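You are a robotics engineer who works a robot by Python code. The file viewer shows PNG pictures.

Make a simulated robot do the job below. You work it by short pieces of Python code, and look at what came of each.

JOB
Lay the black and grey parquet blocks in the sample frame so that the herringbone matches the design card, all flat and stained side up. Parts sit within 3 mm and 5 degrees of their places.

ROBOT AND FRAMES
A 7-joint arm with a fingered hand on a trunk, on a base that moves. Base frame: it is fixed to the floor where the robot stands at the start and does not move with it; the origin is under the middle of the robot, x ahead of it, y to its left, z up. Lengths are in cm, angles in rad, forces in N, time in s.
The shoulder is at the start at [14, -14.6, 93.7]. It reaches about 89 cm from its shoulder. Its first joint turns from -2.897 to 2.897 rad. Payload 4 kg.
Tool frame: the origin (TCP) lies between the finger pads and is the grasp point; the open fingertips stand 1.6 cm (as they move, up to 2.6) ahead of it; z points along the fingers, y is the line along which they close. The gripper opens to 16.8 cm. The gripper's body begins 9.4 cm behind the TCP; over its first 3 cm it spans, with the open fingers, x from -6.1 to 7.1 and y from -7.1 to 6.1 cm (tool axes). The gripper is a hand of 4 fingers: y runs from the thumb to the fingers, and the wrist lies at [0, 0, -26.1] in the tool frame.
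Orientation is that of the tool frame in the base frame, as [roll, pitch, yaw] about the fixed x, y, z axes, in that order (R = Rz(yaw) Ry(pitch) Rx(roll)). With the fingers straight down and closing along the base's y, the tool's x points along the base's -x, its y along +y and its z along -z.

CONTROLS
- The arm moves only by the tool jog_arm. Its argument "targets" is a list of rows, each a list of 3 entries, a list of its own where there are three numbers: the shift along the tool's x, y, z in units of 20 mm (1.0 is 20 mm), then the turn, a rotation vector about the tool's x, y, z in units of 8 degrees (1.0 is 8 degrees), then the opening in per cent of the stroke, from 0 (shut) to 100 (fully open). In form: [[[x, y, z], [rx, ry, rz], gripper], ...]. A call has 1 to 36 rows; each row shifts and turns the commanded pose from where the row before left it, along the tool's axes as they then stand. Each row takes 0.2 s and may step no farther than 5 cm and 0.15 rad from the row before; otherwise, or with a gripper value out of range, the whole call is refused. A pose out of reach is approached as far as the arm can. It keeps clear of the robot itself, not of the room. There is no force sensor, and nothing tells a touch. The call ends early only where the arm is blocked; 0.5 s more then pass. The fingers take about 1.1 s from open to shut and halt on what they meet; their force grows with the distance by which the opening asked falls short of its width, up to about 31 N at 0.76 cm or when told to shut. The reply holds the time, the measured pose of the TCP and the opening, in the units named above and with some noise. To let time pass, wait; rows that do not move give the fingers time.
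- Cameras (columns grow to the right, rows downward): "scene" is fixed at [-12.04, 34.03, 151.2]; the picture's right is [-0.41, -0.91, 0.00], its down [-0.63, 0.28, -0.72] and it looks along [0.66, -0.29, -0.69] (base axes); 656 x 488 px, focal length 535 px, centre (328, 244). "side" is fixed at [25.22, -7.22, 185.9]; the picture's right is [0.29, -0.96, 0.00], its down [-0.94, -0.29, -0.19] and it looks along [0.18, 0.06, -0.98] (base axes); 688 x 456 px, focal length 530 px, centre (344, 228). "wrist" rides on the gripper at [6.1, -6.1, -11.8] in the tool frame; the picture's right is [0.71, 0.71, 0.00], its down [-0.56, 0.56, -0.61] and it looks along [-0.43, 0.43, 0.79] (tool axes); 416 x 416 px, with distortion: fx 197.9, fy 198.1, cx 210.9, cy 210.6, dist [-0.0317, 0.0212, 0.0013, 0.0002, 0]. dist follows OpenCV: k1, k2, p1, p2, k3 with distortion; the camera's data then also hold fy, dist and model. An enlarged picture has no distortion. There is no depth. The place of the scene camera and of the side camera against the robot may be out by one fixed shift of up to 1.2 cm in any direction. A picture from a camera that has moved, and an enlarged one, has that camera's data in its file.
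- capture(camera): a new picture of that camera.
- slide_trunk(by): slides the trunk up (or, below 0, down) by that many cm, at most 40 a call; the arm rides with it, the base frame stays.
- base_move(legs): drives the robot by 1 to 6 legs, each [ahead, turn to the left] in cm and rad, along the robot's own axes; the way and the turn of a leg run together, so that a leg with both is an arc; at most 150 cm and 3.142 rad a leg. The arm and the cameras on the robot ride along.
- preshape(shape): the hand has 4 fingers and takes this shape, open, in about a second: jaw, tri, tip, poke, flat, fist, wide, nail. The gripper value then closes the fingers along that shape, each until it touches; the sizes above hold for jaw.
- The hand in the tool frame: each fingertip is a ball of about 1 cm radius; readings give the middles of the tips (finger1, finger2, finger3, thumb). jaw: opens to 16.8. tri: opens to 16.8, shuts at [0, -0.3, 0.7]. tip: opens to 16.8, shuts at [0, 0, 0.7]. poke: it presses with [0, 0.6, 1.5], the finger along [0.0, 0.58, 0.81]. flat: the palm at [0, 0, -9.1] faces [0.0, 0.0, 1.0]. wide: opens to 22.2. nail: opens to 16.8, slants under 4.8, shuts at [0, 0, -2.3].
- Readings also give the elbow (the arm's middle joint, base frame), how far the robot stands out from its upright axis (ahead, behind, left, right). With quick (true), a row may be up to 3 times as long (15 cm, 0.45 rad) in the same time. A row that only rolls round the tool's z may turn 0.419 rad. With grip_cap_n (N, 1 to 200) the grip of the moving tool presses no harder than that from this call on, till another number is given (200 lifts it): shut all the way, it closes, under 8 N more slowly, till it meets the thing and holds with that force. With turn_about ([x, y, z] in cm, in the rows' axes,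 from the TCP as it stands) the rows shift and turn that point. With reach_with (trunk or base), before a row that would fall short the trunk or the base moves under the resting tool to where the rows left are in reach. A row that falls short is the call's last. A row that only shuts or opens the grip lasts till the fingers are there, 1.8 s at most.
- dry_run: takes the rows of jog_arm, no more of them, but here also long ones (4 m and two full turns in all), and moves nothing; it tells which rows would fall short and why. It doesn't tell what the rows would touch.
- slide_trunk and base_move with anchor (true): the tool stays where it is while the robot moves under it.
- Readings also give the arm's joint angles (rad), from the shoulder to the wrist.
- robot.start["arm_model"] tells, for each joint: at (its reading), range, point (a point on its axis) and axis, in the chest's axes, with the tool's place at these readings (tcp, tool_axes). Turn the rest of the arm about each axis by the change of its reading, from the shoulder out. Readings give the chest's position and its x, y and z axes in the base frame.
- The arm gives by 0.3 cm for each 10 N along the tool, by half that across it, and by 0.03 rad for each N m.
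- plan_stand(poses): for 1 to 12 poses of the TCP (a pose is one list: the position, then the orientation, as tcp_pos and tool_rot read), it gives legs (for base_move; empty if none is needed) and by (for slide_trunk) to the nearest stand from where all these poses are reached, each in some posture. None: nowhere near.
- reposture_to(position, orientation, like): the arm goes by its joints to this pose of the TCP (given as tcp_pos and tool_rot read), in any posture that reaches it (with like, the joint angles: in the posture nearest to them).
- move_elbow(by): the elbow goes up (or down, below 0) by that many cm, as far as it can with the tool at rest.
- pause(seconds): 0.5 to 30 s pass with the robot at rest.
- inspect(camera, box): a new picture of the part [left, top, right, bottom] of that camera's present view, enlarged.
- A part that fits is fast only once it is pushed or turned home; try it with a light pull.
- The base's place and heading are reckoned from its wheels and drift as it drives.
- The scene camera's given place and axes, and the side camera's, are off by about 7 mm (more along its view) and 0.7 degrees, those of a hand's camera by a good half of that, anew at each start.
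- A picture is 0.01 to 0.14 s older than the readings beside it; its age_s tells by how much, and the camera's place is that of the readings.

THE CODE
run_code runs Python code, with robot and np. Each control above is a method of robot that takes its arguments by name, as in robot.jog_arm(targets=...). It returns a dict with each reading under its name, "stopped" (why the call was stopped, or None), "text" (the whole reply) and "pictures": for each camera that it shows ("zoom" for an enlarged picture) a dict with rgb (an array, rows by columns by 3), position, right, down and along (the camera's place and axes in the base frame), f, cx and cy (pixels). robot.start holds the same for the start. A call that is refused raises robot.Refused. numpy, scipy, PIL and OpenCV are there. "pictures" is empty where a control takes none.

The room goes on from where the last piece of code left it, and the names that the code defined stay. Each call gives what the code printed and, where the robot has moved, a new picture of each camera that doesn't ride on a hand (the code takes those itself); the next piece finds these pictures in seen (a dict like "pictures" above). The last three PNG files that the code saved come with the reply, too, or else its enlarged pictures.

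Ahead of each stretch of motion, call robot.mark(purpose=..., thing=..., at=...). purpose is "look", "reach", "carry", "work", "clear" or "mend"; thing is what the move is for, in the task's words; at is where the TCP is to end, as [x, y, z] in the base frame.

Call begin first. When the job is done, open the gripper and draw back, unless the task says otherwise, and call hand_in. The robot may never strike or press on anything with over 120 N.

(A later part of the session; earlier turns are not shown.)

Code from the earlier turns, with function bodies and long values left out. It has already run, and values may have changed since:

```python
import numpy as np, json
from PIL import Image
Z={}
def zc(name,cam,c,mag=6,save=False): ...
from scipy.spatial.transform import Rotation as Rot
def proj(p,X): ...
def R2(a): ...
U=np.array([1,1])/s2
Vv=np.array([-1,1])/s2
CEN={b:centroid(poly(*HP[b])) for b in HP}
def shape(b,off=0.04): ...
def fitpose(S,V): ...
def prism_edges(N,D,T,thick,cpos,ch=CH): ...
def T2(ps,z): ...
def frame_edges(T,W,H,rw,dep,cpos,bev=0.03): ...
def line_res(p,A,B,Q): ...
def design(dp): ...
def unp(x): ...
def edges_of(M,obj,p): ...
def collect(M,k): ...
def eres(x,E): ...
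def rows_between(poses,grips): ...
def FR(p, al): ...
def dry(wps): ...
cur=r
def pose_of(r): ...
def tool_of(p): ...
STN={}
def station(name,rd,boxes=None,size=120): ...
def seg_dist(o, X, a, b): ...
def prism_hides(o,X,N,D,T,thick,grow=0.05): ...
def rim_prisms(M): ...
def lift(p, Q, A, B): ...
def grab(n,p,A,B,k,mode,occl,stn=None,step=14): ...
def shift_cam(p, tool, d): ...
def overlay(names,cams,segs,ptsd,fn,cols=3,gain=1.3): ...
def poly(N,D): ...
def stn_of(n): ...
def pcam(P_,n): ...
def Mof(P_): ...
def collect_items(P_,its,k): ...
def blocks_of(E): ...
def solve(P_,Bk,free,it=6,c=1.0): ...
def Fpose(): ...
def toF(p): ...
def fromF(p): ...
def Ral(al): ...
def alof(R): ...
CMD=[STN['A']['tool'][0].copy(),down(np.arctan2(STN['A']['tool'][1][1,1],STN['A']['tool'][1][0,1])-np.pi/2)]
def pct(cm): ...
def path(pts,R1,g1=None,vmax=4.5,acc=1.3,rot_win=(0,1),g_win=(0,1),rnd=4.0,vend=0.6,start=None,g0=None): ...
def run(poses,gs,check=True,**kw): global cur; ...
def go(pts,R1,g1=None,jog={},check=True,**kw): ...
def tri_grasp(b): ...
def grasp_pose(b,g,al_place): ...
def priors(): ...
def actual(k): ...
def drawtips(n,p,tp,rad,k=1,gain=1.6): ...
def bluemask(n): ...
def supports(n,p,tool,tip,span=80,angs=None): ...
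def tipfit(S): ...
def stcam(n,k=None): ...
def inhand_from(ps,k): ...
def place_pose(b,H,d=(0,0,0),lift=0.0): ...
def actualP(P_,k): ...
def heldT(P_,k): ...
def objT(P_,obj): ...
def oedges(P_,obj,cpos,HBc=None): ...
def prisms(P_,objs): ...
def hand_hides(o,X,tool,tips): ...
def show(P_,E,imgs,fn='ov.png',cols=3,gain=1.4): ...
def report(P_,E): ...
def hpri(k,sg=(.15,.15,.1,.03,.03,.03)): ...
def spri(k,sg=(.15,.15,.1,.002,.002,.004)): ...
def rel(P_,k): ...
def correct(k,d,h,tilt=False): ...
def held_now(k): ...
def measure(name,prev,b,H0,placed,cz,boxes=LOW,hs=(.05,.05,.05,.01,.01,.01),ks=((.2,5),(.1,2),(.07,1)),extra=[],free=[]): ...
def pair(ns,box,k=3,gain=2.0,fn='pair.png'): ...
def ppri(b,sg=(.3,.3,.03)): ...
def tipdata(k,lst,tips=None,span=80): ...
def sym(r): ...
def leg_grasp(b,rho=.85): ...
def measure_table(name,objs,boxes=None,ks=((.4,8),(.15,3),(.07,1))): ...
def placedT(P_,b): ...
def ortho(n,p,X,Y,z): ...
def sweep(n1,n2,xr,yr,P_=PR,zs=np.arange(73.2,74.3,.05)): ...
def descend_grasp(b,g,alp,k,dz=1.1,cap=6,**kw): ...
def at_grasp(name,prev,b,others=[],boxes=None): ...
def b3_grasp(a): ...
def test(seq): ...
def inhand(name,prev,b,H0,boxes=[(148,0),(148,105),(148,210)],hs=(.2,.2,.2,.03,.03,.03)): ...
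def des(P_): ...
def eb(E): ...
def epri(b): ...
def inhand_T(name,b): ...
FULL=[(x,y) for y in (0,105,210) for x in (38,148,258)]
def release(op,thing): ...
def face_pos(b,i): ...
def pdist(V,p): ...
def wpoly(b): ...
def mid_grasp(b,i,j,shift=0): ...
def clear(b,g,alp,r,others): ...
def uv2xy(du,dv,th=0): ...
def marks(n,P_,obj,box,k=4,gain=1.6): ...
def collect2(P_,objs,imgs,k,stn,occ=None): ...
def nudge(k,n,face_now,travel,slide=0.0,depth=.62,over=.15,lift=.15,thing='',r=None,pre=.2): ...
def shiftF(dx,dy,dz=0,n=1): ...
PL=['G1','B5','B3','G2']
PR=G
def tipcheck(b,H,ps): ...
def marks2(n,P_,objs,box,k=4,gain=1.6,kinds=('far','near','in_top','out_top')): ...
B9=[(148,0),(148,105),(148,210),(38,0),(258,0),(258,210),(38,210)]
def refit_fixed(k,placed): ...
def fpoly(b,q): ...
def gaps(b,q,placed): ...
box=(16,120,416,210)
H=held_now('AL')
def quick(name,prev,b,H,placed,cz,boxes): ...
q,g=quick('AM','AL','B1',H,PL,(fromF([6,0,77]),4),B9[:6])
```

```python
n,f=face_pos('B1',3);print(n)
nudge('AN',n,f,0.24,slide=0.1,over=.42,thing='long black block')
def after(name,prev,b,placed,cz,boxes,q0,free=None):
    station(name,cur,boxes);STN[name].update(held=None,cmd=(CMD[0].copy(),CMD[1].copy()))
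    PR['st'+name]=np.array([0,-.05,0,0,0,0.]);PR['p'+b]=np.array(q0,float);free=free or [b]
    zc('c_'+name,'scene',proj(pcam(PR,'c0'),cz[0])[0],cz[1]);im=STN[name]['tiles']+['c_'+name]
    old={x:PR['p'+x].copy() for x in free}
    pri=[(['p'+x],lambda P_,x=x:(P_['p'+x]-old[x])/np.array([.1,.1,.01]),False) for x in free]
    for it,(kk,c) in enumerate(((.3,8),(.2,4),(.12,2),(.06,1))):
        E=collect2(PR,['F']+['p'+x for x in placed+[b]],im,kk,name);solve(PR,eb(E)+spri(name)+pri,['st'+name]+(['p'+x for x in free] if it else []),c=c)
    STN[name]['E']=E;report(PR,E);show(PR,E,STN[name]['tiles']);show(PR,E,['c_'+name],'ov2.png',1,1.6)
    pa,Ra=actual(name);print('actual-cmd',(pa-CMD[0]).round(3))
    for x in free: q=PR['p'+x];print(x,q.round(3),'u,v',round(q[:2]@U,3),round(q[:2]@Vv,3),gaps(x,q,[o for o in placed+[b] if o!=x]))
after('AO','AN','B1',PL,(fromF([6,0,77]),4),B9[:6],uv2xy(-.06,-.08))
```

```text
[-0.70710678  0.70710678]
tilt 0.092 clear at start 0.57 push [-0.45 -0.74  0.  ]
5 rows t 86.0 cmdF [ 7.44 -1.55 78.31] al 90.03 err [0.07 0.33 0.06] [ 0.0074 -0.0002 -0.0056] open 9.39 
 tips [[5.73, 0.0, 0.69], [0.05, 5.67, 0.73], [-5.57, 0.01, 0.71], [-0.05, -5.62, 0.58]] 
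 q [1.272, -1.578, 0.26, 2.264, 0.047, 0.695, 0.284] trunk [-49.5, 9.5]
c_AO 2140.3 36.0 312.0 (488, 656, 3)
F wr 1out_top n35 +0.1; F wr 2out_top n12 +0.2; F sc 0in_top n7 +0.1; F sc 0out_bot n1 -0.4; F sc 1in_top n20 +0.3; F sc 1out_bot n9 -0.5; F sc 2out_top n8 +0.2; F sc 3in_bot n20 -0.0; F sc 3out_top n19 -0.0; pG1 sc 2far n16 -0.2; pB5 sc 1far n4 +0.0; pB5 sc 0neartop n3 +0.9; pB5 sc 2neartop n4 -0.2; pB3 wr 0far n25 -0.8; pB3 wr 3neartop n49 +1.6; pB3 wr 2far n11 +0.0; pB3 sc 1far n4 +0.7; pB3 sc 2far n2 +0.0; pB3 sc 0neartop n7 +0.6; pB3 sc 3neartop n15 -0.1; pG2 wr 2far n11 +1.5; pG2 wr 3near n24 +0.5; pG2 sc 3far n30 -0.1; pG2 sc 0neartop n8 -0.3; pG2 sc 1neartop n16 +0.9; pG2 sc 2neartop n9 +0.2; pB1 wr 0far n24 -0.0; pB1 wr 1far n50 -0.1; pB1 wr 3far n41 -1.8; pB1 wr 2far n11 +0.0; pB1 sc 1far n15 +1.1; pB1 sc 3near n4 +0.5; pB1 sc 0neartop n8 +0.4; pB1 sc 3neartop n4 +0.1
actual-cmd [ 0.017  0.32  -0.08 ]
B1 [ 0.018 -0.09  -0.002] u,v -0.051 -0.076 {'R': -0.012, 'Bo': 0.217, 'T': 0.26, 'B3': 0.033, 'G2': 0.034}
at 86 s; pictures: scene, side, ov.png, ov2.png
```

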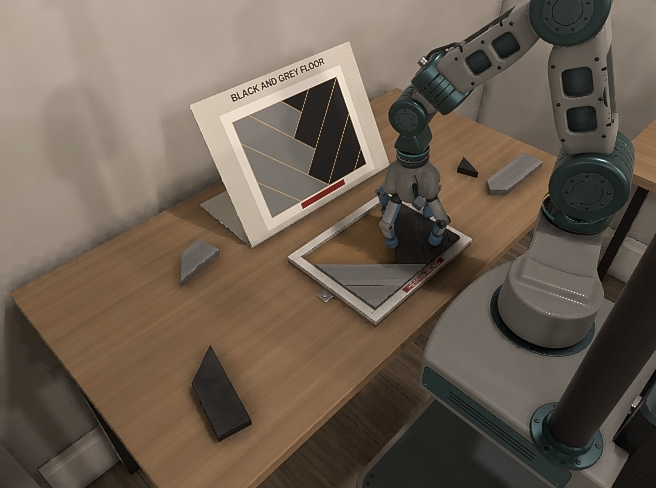

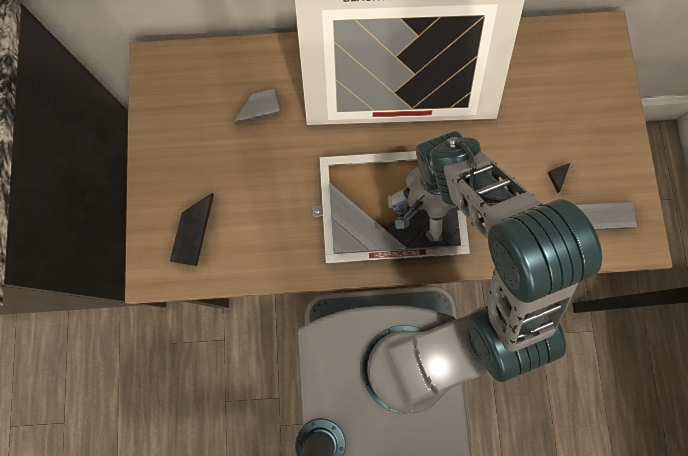

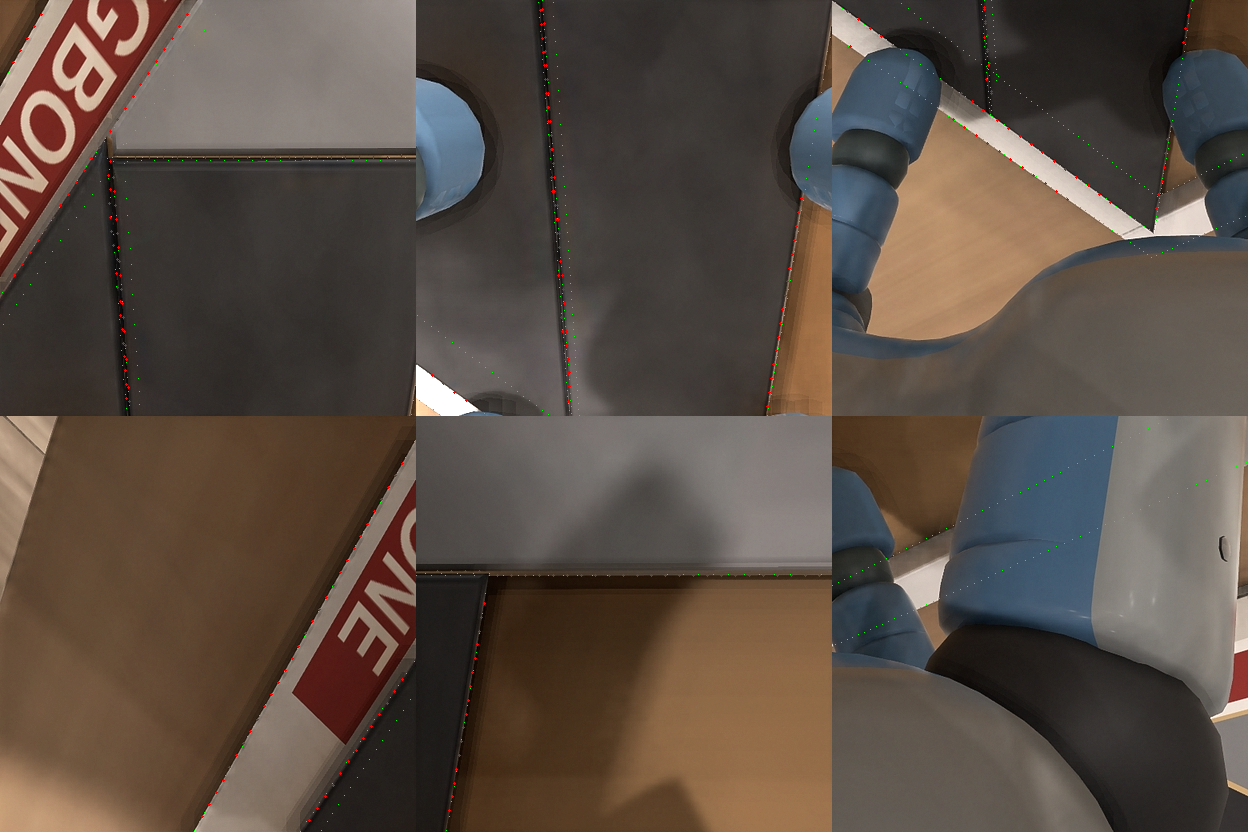

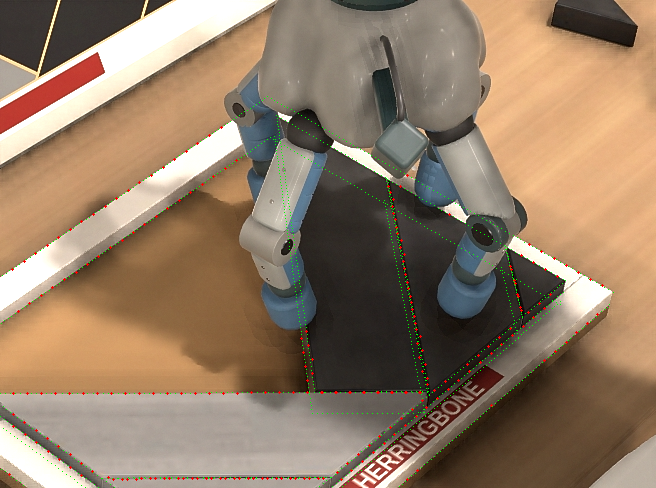

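```python
PL=['G1','B5','B3','G2','B1']
gG4=mid_grasp('G4',3,1);clear('G4',gG4,0,5.8,['B4'])
xy,al=grasp_pose('G4',gG4,0)
robot.mark(purpose='reach',thing='long grey block',at=np.r_[xy,76.3].round(1).tolist())
p0=CMD[0].copy()
go([p0+np.r_[R2(Fpose()[1])@Vv*.6,4.0],np.r_[xy,82.3],np.r_[xy,79.5]],Ral(al),pct(2*(5.8-.95)),g_win=(.2,.8),rot_win=(.12,.95),rnd=3)
measure_table('AP',['G4','B4'])
zc('s_L3','side',(395,205),4.3,True);zc('c_L3','scene',(385,255),3.4,True);
```

```text
G4 [41.8 -5.4] 44.2 [[0.35, 8.94], [0.35, 1.21], [0.35, 8.97], [0.35, 13.38]]
13 rows t 89.0 cmdF [41.85 -5.39 79.5 ] al 44.17 err [-0.04  0.28 -0.06] [ 0.0025  0.0006 -0.0051] open 9.54 
 tips [[5.73, 0.0, 0.69], [0.05, 5.67, 0.73], [-5.63, 0.0, 0.7], [0.07, -5.73, 0.65]] 
 q [1.607, -0.848, 0.494, 1.834, -0.002, 0.817, 0.054] trunk [-49.5, 9.5]
actual-cmd [ 0.056  0.131 -0.089] [ 0.0031  0.005  -0.004 ] st [ 0.012 -0.093  0.104 -0.     0.002  0.001] sd [0.005 0.004 0.006 0.001 0.001 0.   ]
G4 wr 0far n16 -0.2; G4 wr 1far n42 -0.0; G4 wr 3far n43 -0.2; G4 wr 4far n15 +0.0; G4 wr 2far n11 +0.2; B4 wr 0far n17 +0.1; B4 wr 1near n18 +0.6; B4 wr 2near n18 +1.0; B4 wr 1neartop n19 +1.0
s_L3 2277.6 124.7 326.9 (456, 688, 3)
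c_L3 1813.3 136.5 206.7 (488, 656, 3)
at 89 s; pictures: scene, side, ov.png, s_L3.png, c_L3.png
```

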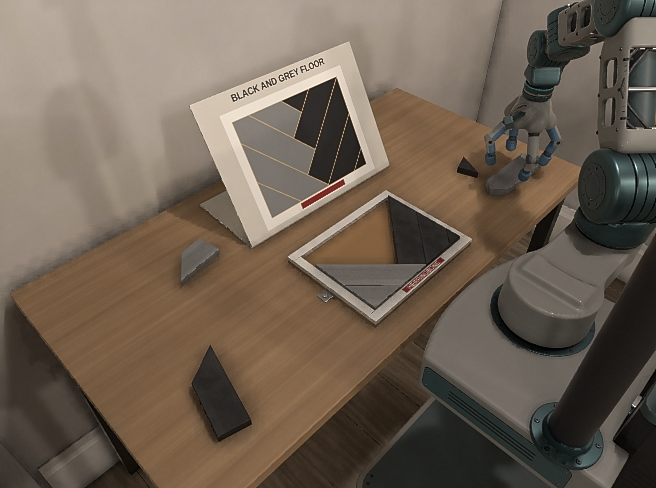

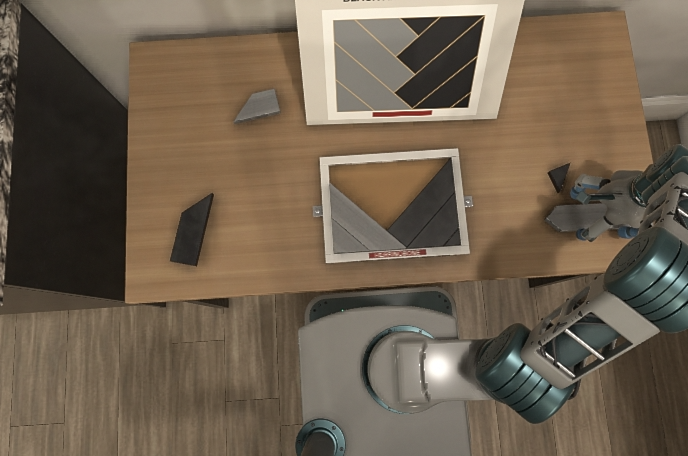

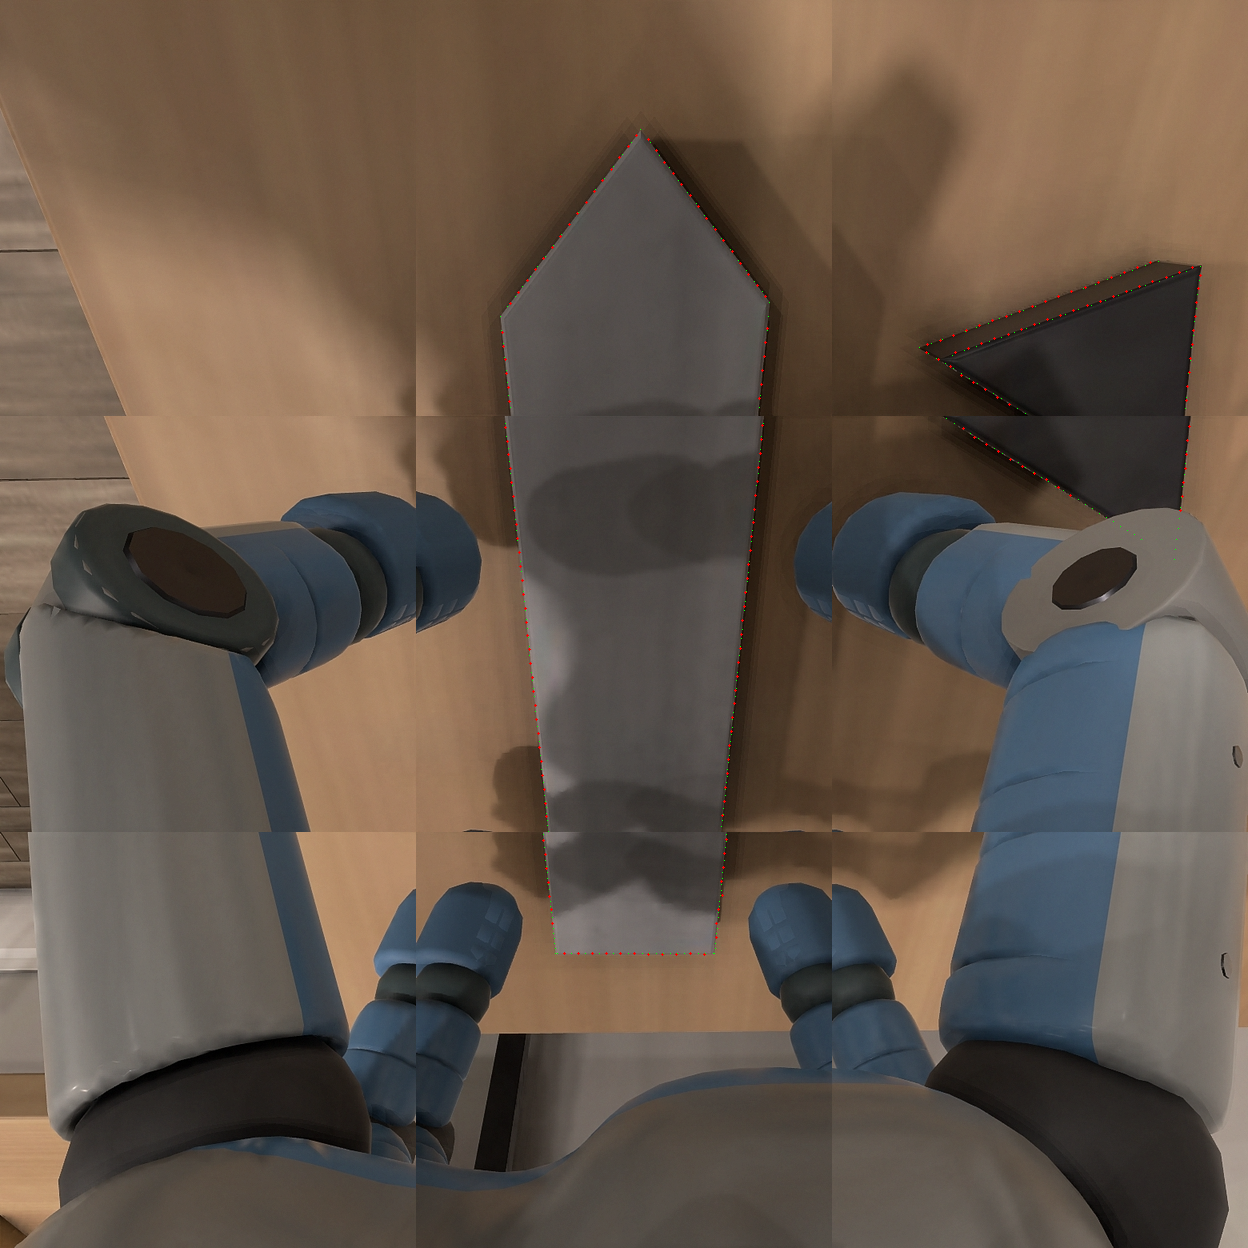

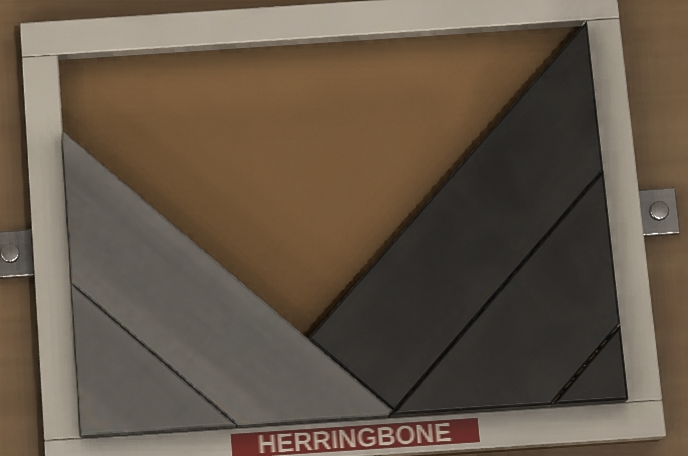

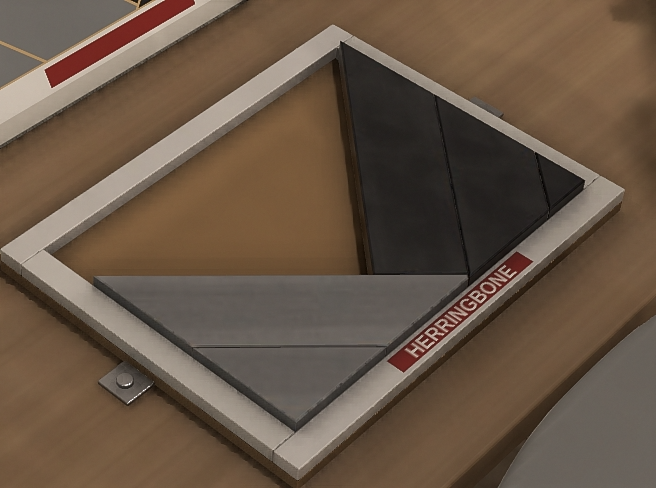

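```python
descend_grasp('G4',gG4,0,'AP',dz=0.95,cap=6)
HELD=at_grasp('AQ','AP','G4',others=['B4'],boxes=[(148,0),(148,105),(148,210),(258,0)])
assert 0.6<HELD[1][2]<1.04 and 7.6<cur['opening']<8.3
pp,Rp=place_pose('G4',HELD,uv2xy(.0,-.05),lift=2.35);print(toF(pp),alof(Rp))
ps,gs=path([CMD[0]+[0,0,4.8],pp+[0,0,1.6],pp],Rp,rot_win=(0.2,.9),rnd=3,acc=1.0)
print('gap to card',tipcheck('G4',HELD,ps))
robot.mark(purpose='carry',thing='long grey block',at=(pp-[0,0,.9]).round(1).tolist())
run(ps,gs)
PR['stX0']=np.array([0,-.05,0.0,0.0,.0,0])
measure('AR','X0','G4',HELD,PL,(fromF([-6,2,77]),4),boxes=FULL,hs=(.03,.03,.03,.004,.004,.005),ks=((.35,8),(.15,3),(.07,1)));
```

```text
6 rows t 91.2 cmdF [41.95 -5.49 76.44] al 44.4 err [-0.17  0.19 -0.16] [ 0.0007  0.0014 -0.0071] open 8.06 
 tips [[5.0, -0.03, 0.6], [-0.02, 4.95, 0.61], [-4.92, 0.0, 0.61], [-0.03, -4.85, 0.55]] 
 q [1.651, -0.897, 0.578, 1.822, 0.0, 0.744, 0.058] trunk [-49.5, 9.5]
reading-expected [-0.074 -0.029  0.063]
block moved [-0.096 -0.045 -0.004] tcp above top 0.944
G4 wr 0far n20 -0.0; G4 wr 1far n31 -0.0; G4 wr 3far n33 -0.1; G4 wr 4far n18 +0.0; G4 wr 2far n12 +0.2; B4 wr 1near n19 -0.6; B4 wr 2near n5 -0.9; B4 wr 1neartop n17 +0.3
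in hand [-0.     0.023  0.944]
[-6.19401609  2.50311693 79.49260233] 0.036060238112077016
gap to card 9.7
17 rows t 95.2 cmdF [-6.19  2.5  79.49] al 0.04 err [-0.21  0.22  0.27] [ 0.0052  0.002  -0.0008] open 7.95 
 tips [[4.9, 0.04, 0.6], [0.0, 4.88, 0.58], [-4.79, 0.02, 0.55], [0.03, -4.83, 0.63]] 
 q [0.929, -1.532, 0.26, 2.183, -0.007, 0.696, 2.185] trunk [-49.5, 9.5]
c_AR 2140.3 224.0 212.0 (488, 656, 3)
actual-cmd [0.01  0.119 0.19 ] [0.0026 0.0013 0.0018] st [ 0.119 -0.14  -0.075 -0.003 -0.002  0.001] sd [0.01  0.007 0.012 0.001 0.002 0.   ]
in hand [-0.015  0.002 -0.    -0.001 -0.001  0.002] [0.003 0.004 0.006 0.002 0.002 0.   ]
G4 bottom offset [-0.069 -0.001] turn -0.0001 bottom above floor [2.51 2.52 2.56 2.57 2.52]
F wr 0out_top n44 +0.0; F wr 3in_bot n15 -0.1; F wr 3out_top n44 +0.1; F sc 0in_top n25 +0.1; F sc 0out_bot n24 -0.3; F sc 1in_top n22 +0.5; F sc 1out_bot n11 -0.5; F sc 2out_top n14 +0.1; F sc 3in_bot n2 +0.3; F sc 3out_top n3 +0.3; pG1 sc 2far n16 -0.2; pG1 sc 0neartop n10 -0.1; pG1 sc 1neartop n9 +0.4; pB3 sc 2far n5 +0.0; pB3 sc 0neartop n3 -0.3; pB3 sc 3neartop n15 -1.8; pG2 wr 0far n16 -2.0; pG2 wr 2far n2 +0.3; pG2 wr 3neartop n1 +2.1; pG2 sc 3far n26 -0.0; pG2 sc 0neartop n7 -0.3; pG2 sc 1neartop n16 +0.9; pG2 sc 2neartop n9 +0.2; pB1 wr 3near n1 +1.2; pB1 sc 1far n15 +1.0; pB1 sc 2far n8 -0.3; pB1 sc 3near n10 +0.7; pB1 sc 0neartop n8 +0.3; pB1 sc 3neartop n9 +0.3; hAR wr 0far n20 -5.2; hAR wr 1far n28 -0.1; hAR wr 3far n34 -0.1; hAR wr 4far n16 +0.1; hAR wr 2far n12 +0.1; hAR sc 0near n5 +0.5; hAR sc 1near n15 +1.1; hAR sc 2far n5 +0.0; hAR sc 3far n9 +0.2; hAR sc 4far n4 +0.7; hAR sc 0neartop n4 -1.5; hAR sc 1neartop n13 -0.9
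at 95 s; pictures: scene, side, ov.png, ov2.png
```

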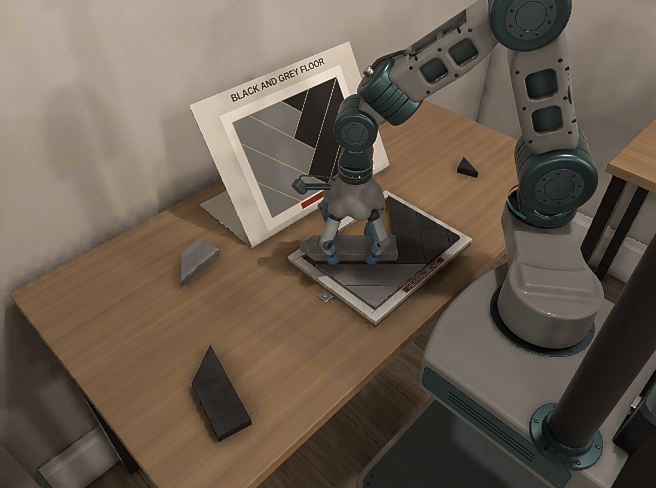

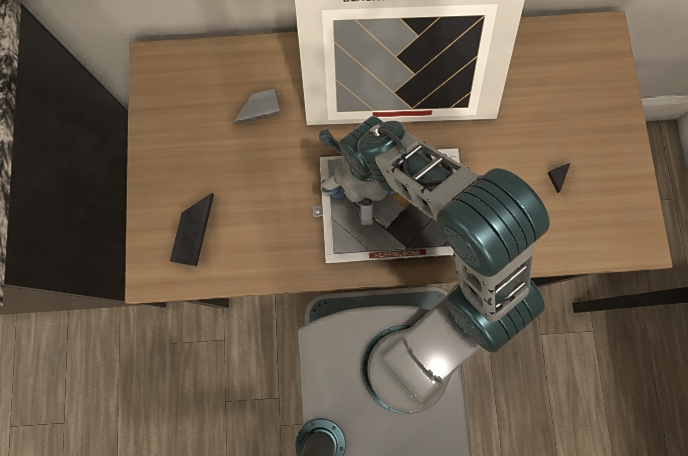

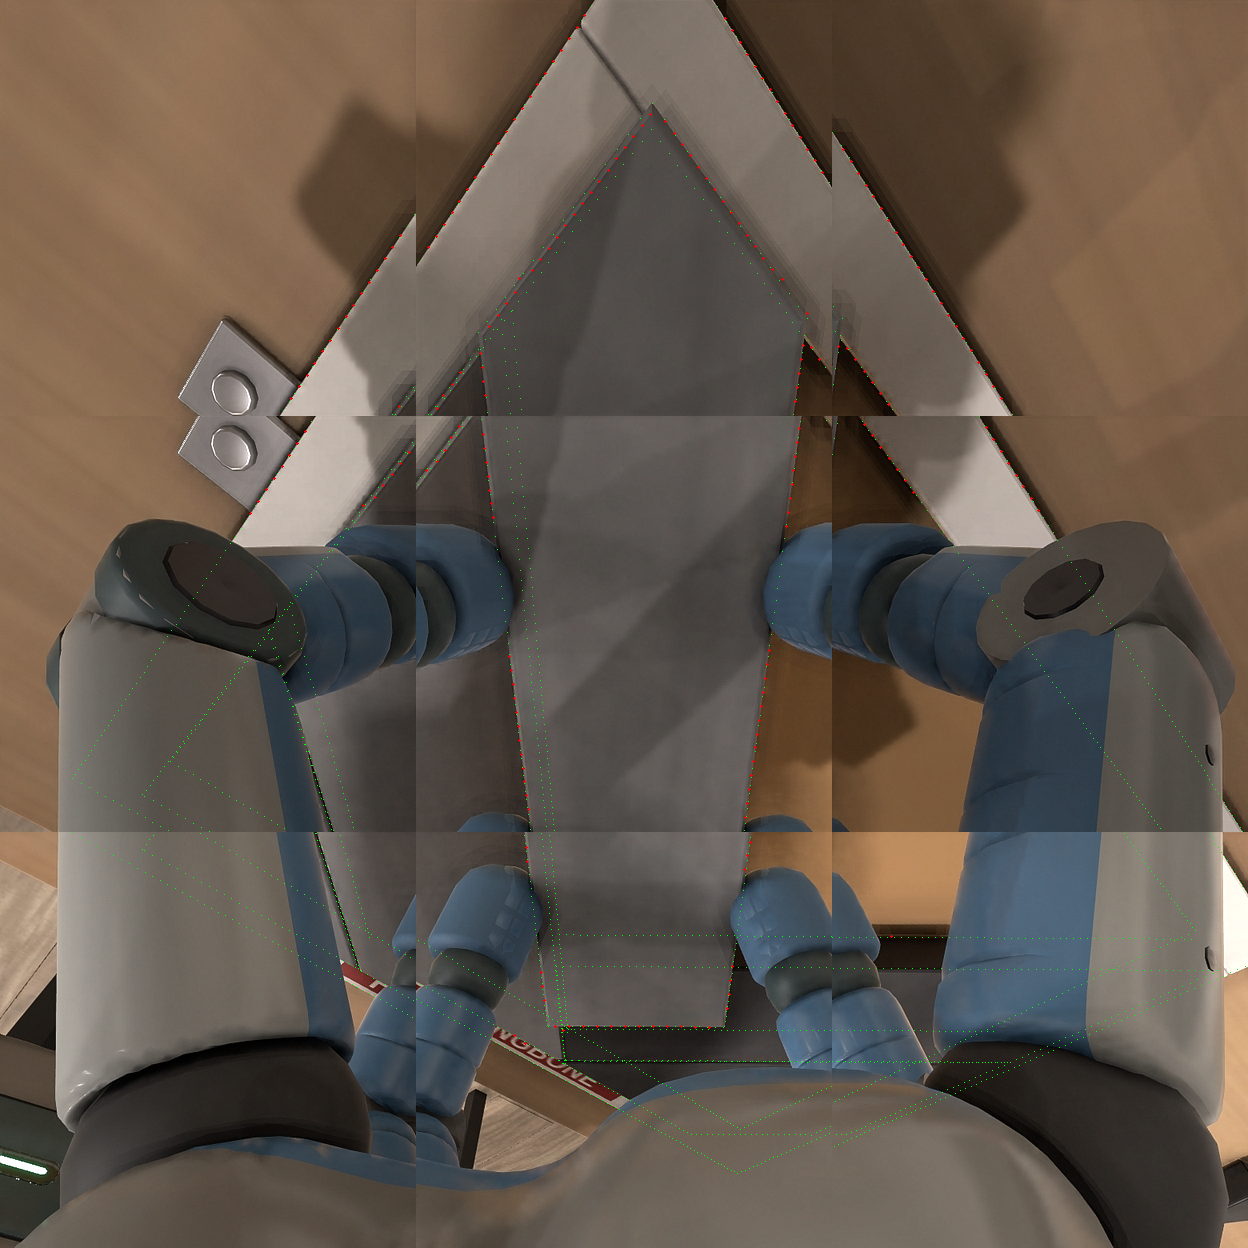

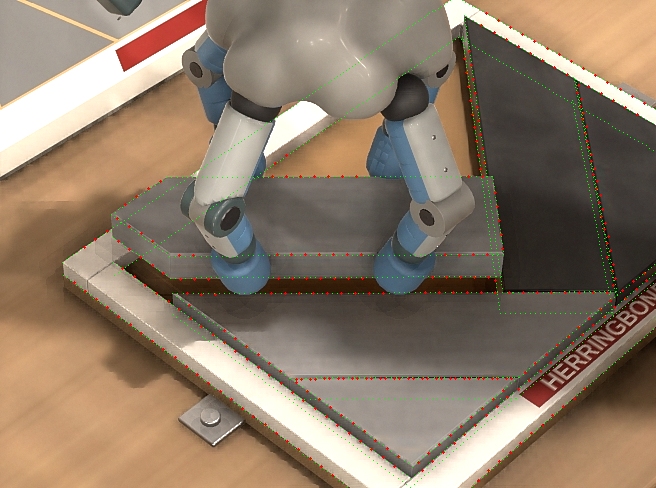

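```python
from scipy.optimize import minimize
def best_spot(b,placed,bonus=.03):
    best=None
    for dx in np.arange(-.2,.201,.02):
        for dy in np.arange(-.3,.201,.02):
            g=gaps(b,np.array([dx,dy,0]),placed);m=min(v+(bonus if k in placed else 0) for k,v in g.items())-.05*np.hypot(dx,dy)
            if best is None or m>best[0]: best=(m,dx,dy,g)
    print('best',np.round(best[1:3],2),best[3]);return (best[1],best[2],0)
def lower(k,tg,h):
    pp,Rp=correct(k,tg,h);p0=CMD[0].copy();dxy=np.r_[(pp-p0)[:2],0];dz=np.array([0,0,(pp-p0)[2]])
    run([tuple(CMD),(p0+dxy+dz*.3,Rp),(p0+dxy+dz*.72,Rp),(pp,Rp)],[0]*3,check=False)
tg=best_spot('G4',PL)
H=held_now('AR');h=2.27-H[1][2];print(h)
lower('AR',tg,h)
q,g=quick('AS','AR','G4',H,PL,(fromF([-6,2,77]),4),[(148,0),(148,105),(148,210),(38,0),(258,0),(258,210)])
```

```text
best [ 0.06 -0.04] {'L': 0.085, 'T': 0.086, 'G2': 0.11, 'B1': 0.058}
1.3258052213043183
G4 bottom offset [-0.069 -0.001] turn -0.0001 bottom above floor [2.51 2.52 2.56 2.57 2.52]
3 rows t 96.3 cmdF [-6.07  2.46 78.28] al 0.04 err [-0.27  0.31  0.06] [0.0052 0.002  0.0011] open 7.9 
 tips [[4.9, 0.04, 0.6], [0.07, 4.94, 0.67], [-4.79, 0.02, 0.55], [0.03, -4.83, 0.63]] 
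 q [0.927, -1.531, 0.295, 2.196, -0.007, 0.649, 2.185] trunk [-49.5, 9.5]
c_AS 2140.3 224.0 212.0 (488, 656, 3)
F wr 0out_top n37 +0.0; F wr 3in_bot n8 -0.0; F wr 3out_top n36 +0.0; F sc 0in_top n25 +0.1; F sc 0out_bot n24 -0.3; F sc 1in_top n22 +0.5; F sc 1out_bot n11 -0.6; F sc 2out_top n14 +0.1; F sc 3out_top n11 +0.4; pG1 sc 2far n16 -0.2; pG1 sc 0neartop n10 -0.1; pG1 sc 1neartop n9 +0.4; pB3 sc 2far n5 +0.0; pB3 sc 0neartop n3 -0.2; pB3 sc 3neartop n15 -1.7; pG2 wr 0far n11 +0.0; pG2 wr 3neartop n1 +1.1; pG2 sc 3far n21 +0.2; pG2 sc 0neartop n8 -0.2; pG2 sc 1neartop n16 +0.9; pG2 sc 2neartop n9 +0.1; pB1 wr 0far n1 -0.2; pB1 wr 3neartop n1 -1.2; pB1 sc 1far n15 +1.0; pB1 sc 2far n8 -0.3; pB1 sc 3near n9 +0.6; pB1 sc 0neartop n8 +0.3; pB1 sc 3neartop n10 +0.3; hAS wr 0far n20 +2.8; hAS wr 1far n31 -0.3; hAS wr 3far n34 -0.1; hAS wr 4far n18 +3.1; hAS wr 2far n12 -0.2; hAS sc 0near n5 +0.6; hAS sc 2far n5 -0.0; hAS sc 3far n11 -0.1; hAS sc 4far n4 +0.3; hAS sc 0neartop n5 -1.5; hAS sc 1neartop n12 -0.5
G4 bottom offset [-0.023 -0.043] turn 0.0006 bottom above floor [1.17 1.18 1.22 1.21 1.17]
u,v -0.047 -0.014 {'L': -0.003, 'T': 0.091, 'G2': 0.053, 'B1': 0.113}
at 96 s; pictures: scene, side, ov.png, ov2.png
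```

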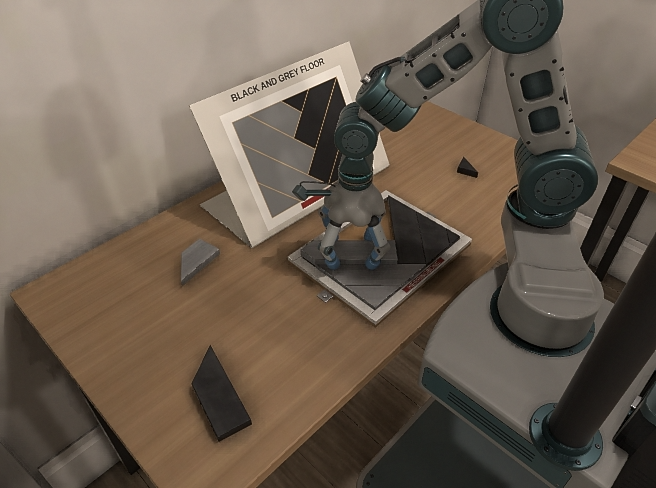

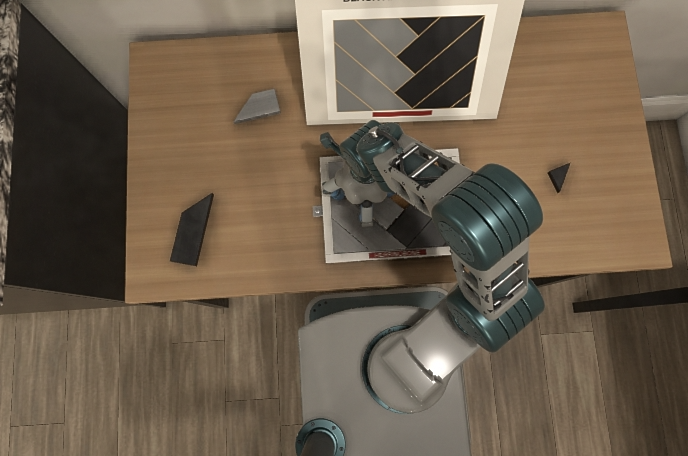

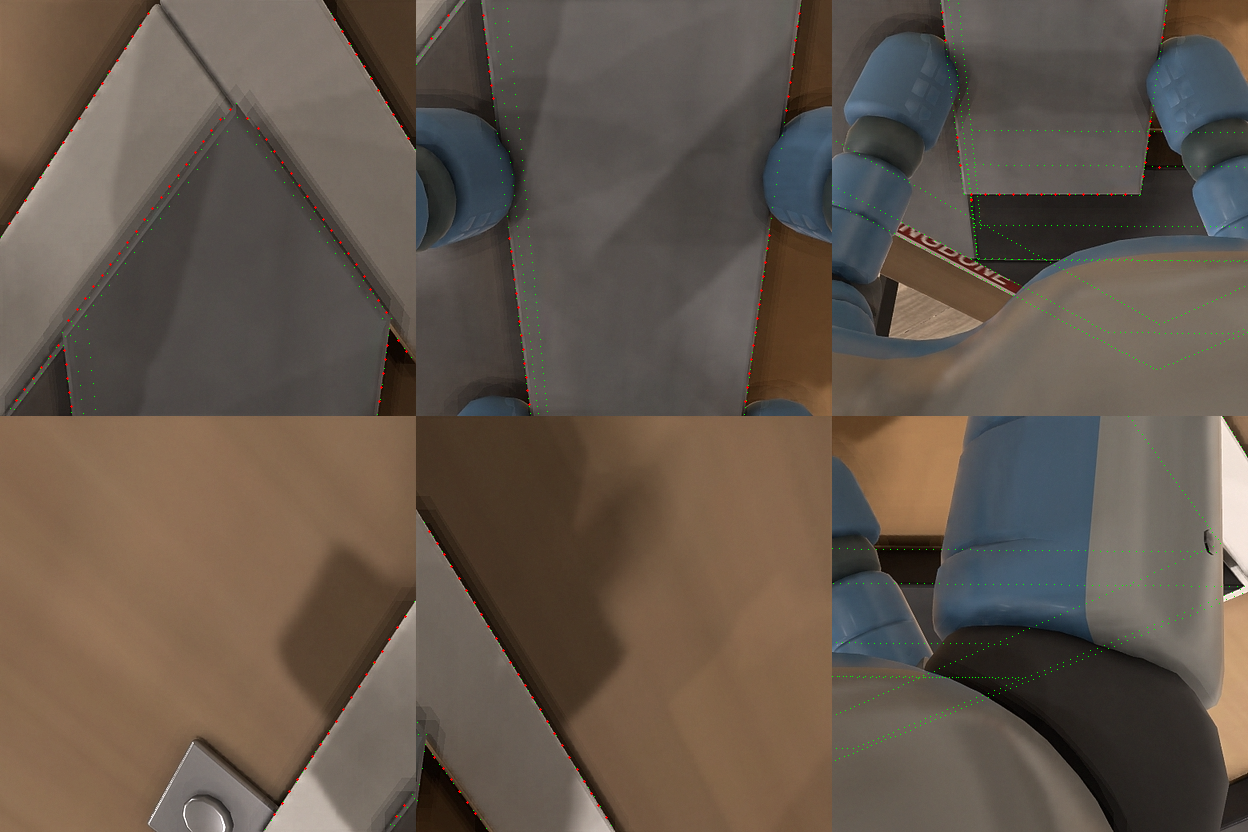

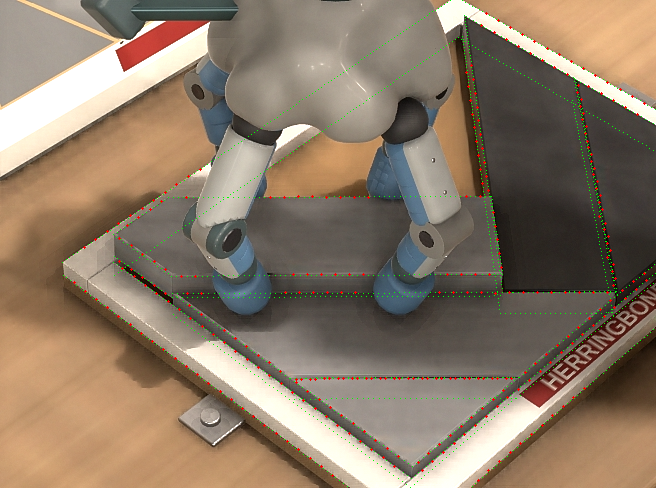

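```python
release(2*(5.6-.95),'long grey block')
B6=[(148,0),(148,105),(148,210),(38,0),(258,0),(258,210)]
after('AT','AS','G4',PL,(fromF([-6,2,77]),4),B6,(0.03,-.03,0))
```

```text
2 rows t 97.5 cmdF [-6.07  2.46 78.28] al 0.04 err [-0.27  0.3   0.11] [0.0052 0.002  0.0011] open 9.32 
 tips [[5.54, -0.03, 0.66], [-0.02, 5.57, 0.69], [-5.71, -0.01, 0.76], [0.02, -5.65, 0.55]] 
 q [0.929, -1.531, 0.293, 2.196, -0.007, 0.651, 2.185] trunk [-49.5, 9.5]
c_AT 2140.3 224.0 212.0 (488, 656, 3)
F wr 0out_top n37 +0.0; F wr 3in_bot n10 -0.0; F wr 3out_top n36 +0.0; F sc 0in_top n25 +0.1; F sc 0out_bot n24 -0.3; F sc 1in_top n22 +0.5; F sc 1out_bot n12 -0.6; F sc 2out_top n14 +0.1; F sc 3out_top n10 +0.2; pG1 sc 2far n16 -0.2; pG1 sc 0neartop n10 -0.1; pG1 sc 1neartop n9 +0.5; pB3 sc 2far n5 +0.0; pB3 sc 0neartop n3 -0.2; pB3 sc 3neartop n15 -1.8; pG2 wr 0far n12 -0.1; pG2 wr 3neartop n46 +0.4; pG2 sc 3far n21 +0.0; pG2 sc 0neartop n8 -0.2; pG2 sc 1neartop n16 +0.9; pG2 sc 2neartop n9 +0.2; pB1 wr 0far n3 +0.2; pB1 wr 3near n2 +1.2; pB1 wr 3neartop n14 +1.0; pB1 sc 1far n15 +1.0; pB1 sc 2far n8 -0.3; pB1 sc 3near n10 +0.6; pB1 sc 0neartop n8 +0.3; pB1 sc 3neartop n16 +0.2; pG4 wr 0far n18 +3.6; pG4 wr 1far n45 -0.6; pG4 wr 3far n45 -0.1; pG4 wr 4far n17 -0.2; pG4 wr 2far n11 +0.5; pG4 sc 2far n5 -1.1; pG4 sc 3far n12 -0.0; pG4 sc 4far n4 -0.1; pG4 sc 0neartop n5 -0.7; pG4 sc 1neartop n14 +1.5
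actual-cmd [-0.02   0.179  0.114]
G4 [ 0.067 -0.008 -0.007] u,v 0.041 -0.053 {'L': 0.113, 'T': 0.005, 'G2': 0.077, 'B1': 0.067}
at 98 s; pictures: scene, side, ov.png, ov2.png
```

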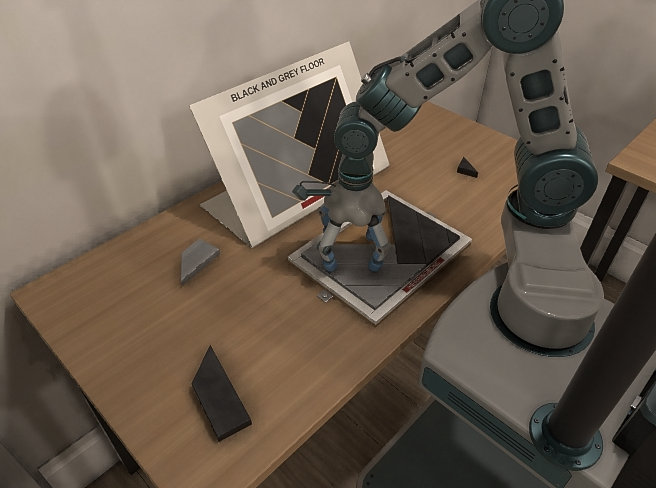

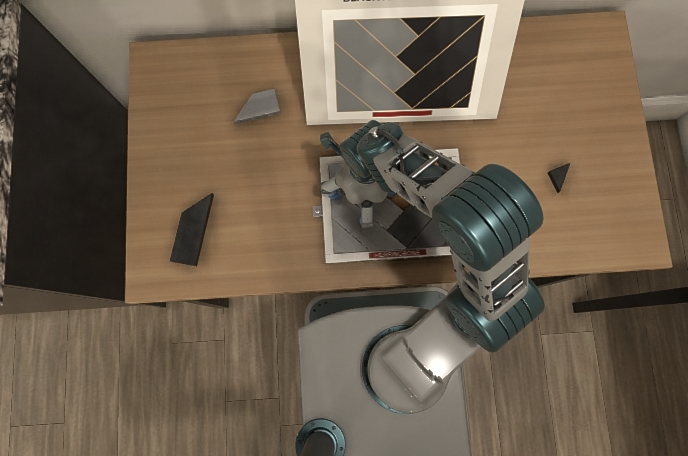

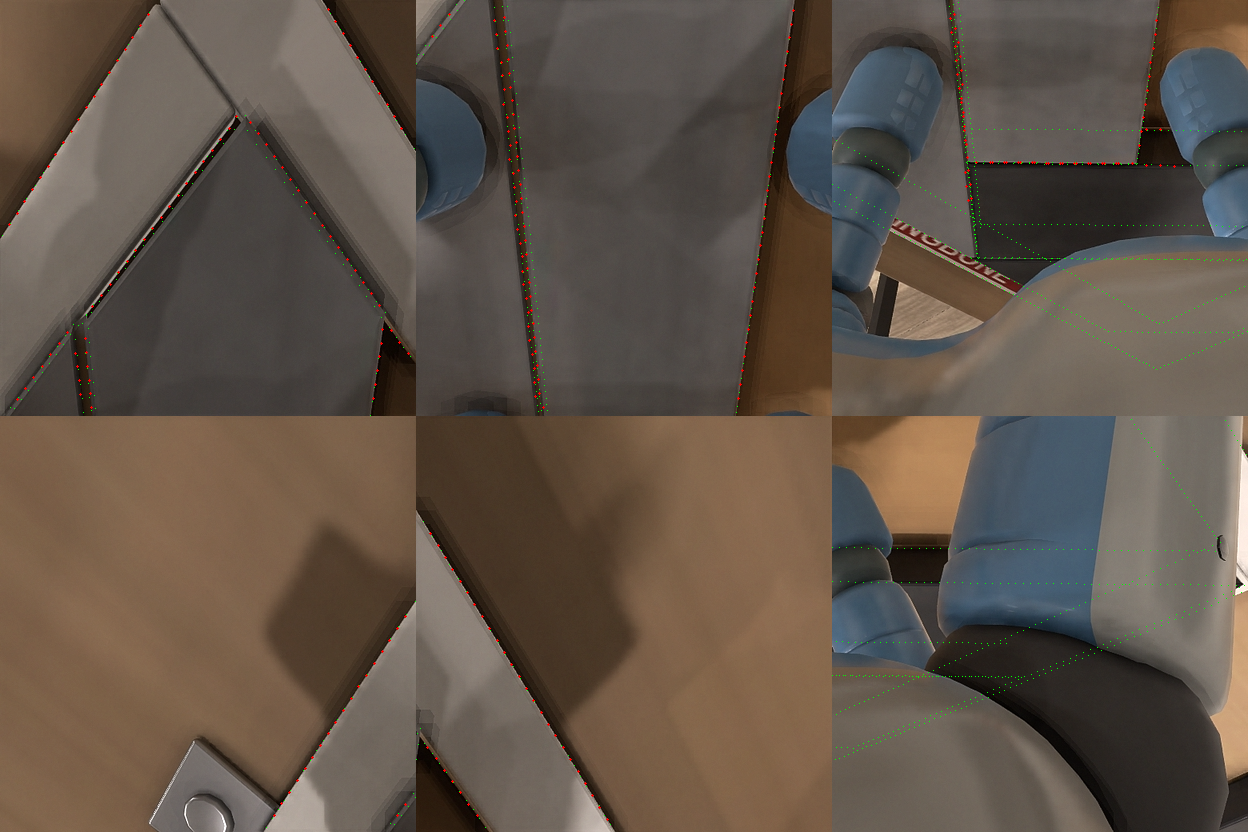

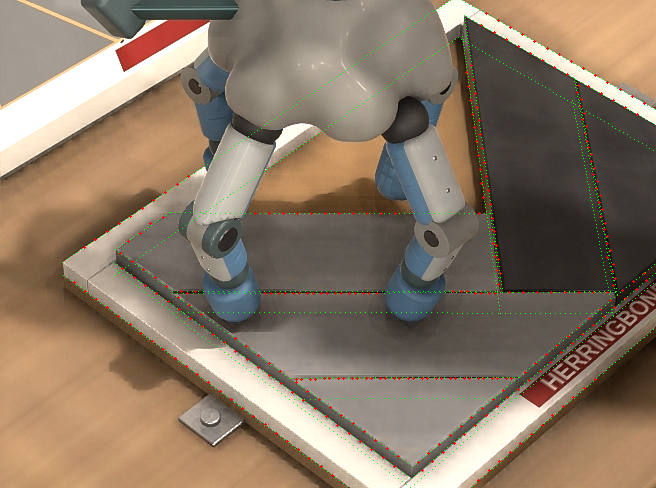

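```python
n,f=face_pos('G4',3);print(n)
nudge('AT',n,f,0.14,slide=-0.12,over=.42,thing='long grey block')
after('AU','AT','G4',PL,(fromF([-6,2,77]),4),B6,uv2xy(-.08,-.1))
```

```text
[0.70710678 0.70710678]
tilt 0.092 clear at start 0.38 push [-0.74  0.2   0.  ]
5 rows t 99.0 cmdF [-6.58  1.8  78.04] al 359.92 err [-0.    0.23  0.15] [ 0.0032 -0.0021 -0.0032] open 9.38 
 tips [[5.7, 0.0, 0.64], [0.05, 5.73, 0.74], [-5.71, -0.01, 0.76], [0.02, -5.65, 0.55]] 
 q [0.944, -1.471, 0.321, 2.173, -0.115, 0.663, 2.176] trunk [-49.5, 9.5]
c_AU 2140.3 224.0 212.0 (488, 656, 3)
F wr 0out_top n37 +0.0; F wr 3out_top n35 -0.0; F wr 3in_bot n8 -0.2; F sc 0in_top n25 +0.1; F sc 0out_bot n24 -0.3; F sc 1in_top n22 +0.5; F sc 1out_bot n12 -0.6; F sc 2out_top n14 +0.1; F sc 3out_top n10 +0.2; pG1 sc 2far n16 -0.2; pG1 sc 0neartop n10 -0.1; pG1 sc 1neartop n9 +0.5; pB3 sc 2far n5 +0.0; pB3 sc 0neartop n3 -0.3; pB3 sc 3neartop n15 -1.8; pG2 wr 0far n14 +0.1; pG2 wr 3neartop n41 -0.3; pG2 wr 2far n1 -0.4; pG2 sc 3far n21 -0.0; pG2 sc 0neartop n7 -0.2; pG2 sc 1neartop n16 +0.9; pG2 sc 2neartop n9 +0.2; pB1 wr 0far n3 -0.1; pB1 wr 3near n1 +1.8; pB1 wr 3neartop n12 +1.8; pB1 sc 1far n15 +1.0; pB1 sc 2far n8 -0.3; pB1 sc 3near n10 +0.6; pB1 sc 0neartop n8 +0.3; pB1 sc 3neartop n16 +0.2; pG4 wr 0far n19 -0.1; pG4 wr 1far n45 +0.0; pG4 wr 4far n19 +0.3; pG4 wr 3far n26 -0.7; pG4 wr 2far n12 +0.3; pG4 sc 2far n5 -0.5; pG4 sc 3far n11 -0.1; pG4 sc 4far n4 -0.5; pG4 sc 0neartop n5 -0.4; pG4 sc 1neartop n14 -0.4
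actual-cmd [0.191 0.117 0.041]
G4 [-0.044 -0.072 -0.005] u,v -0.082 -0.02 {'L': -0.004, 'T': 0.084, 'G2': -0.028, 'B1': 0.105}
at 99 s; pictures: scene, side, ov.png, ov2.png
```

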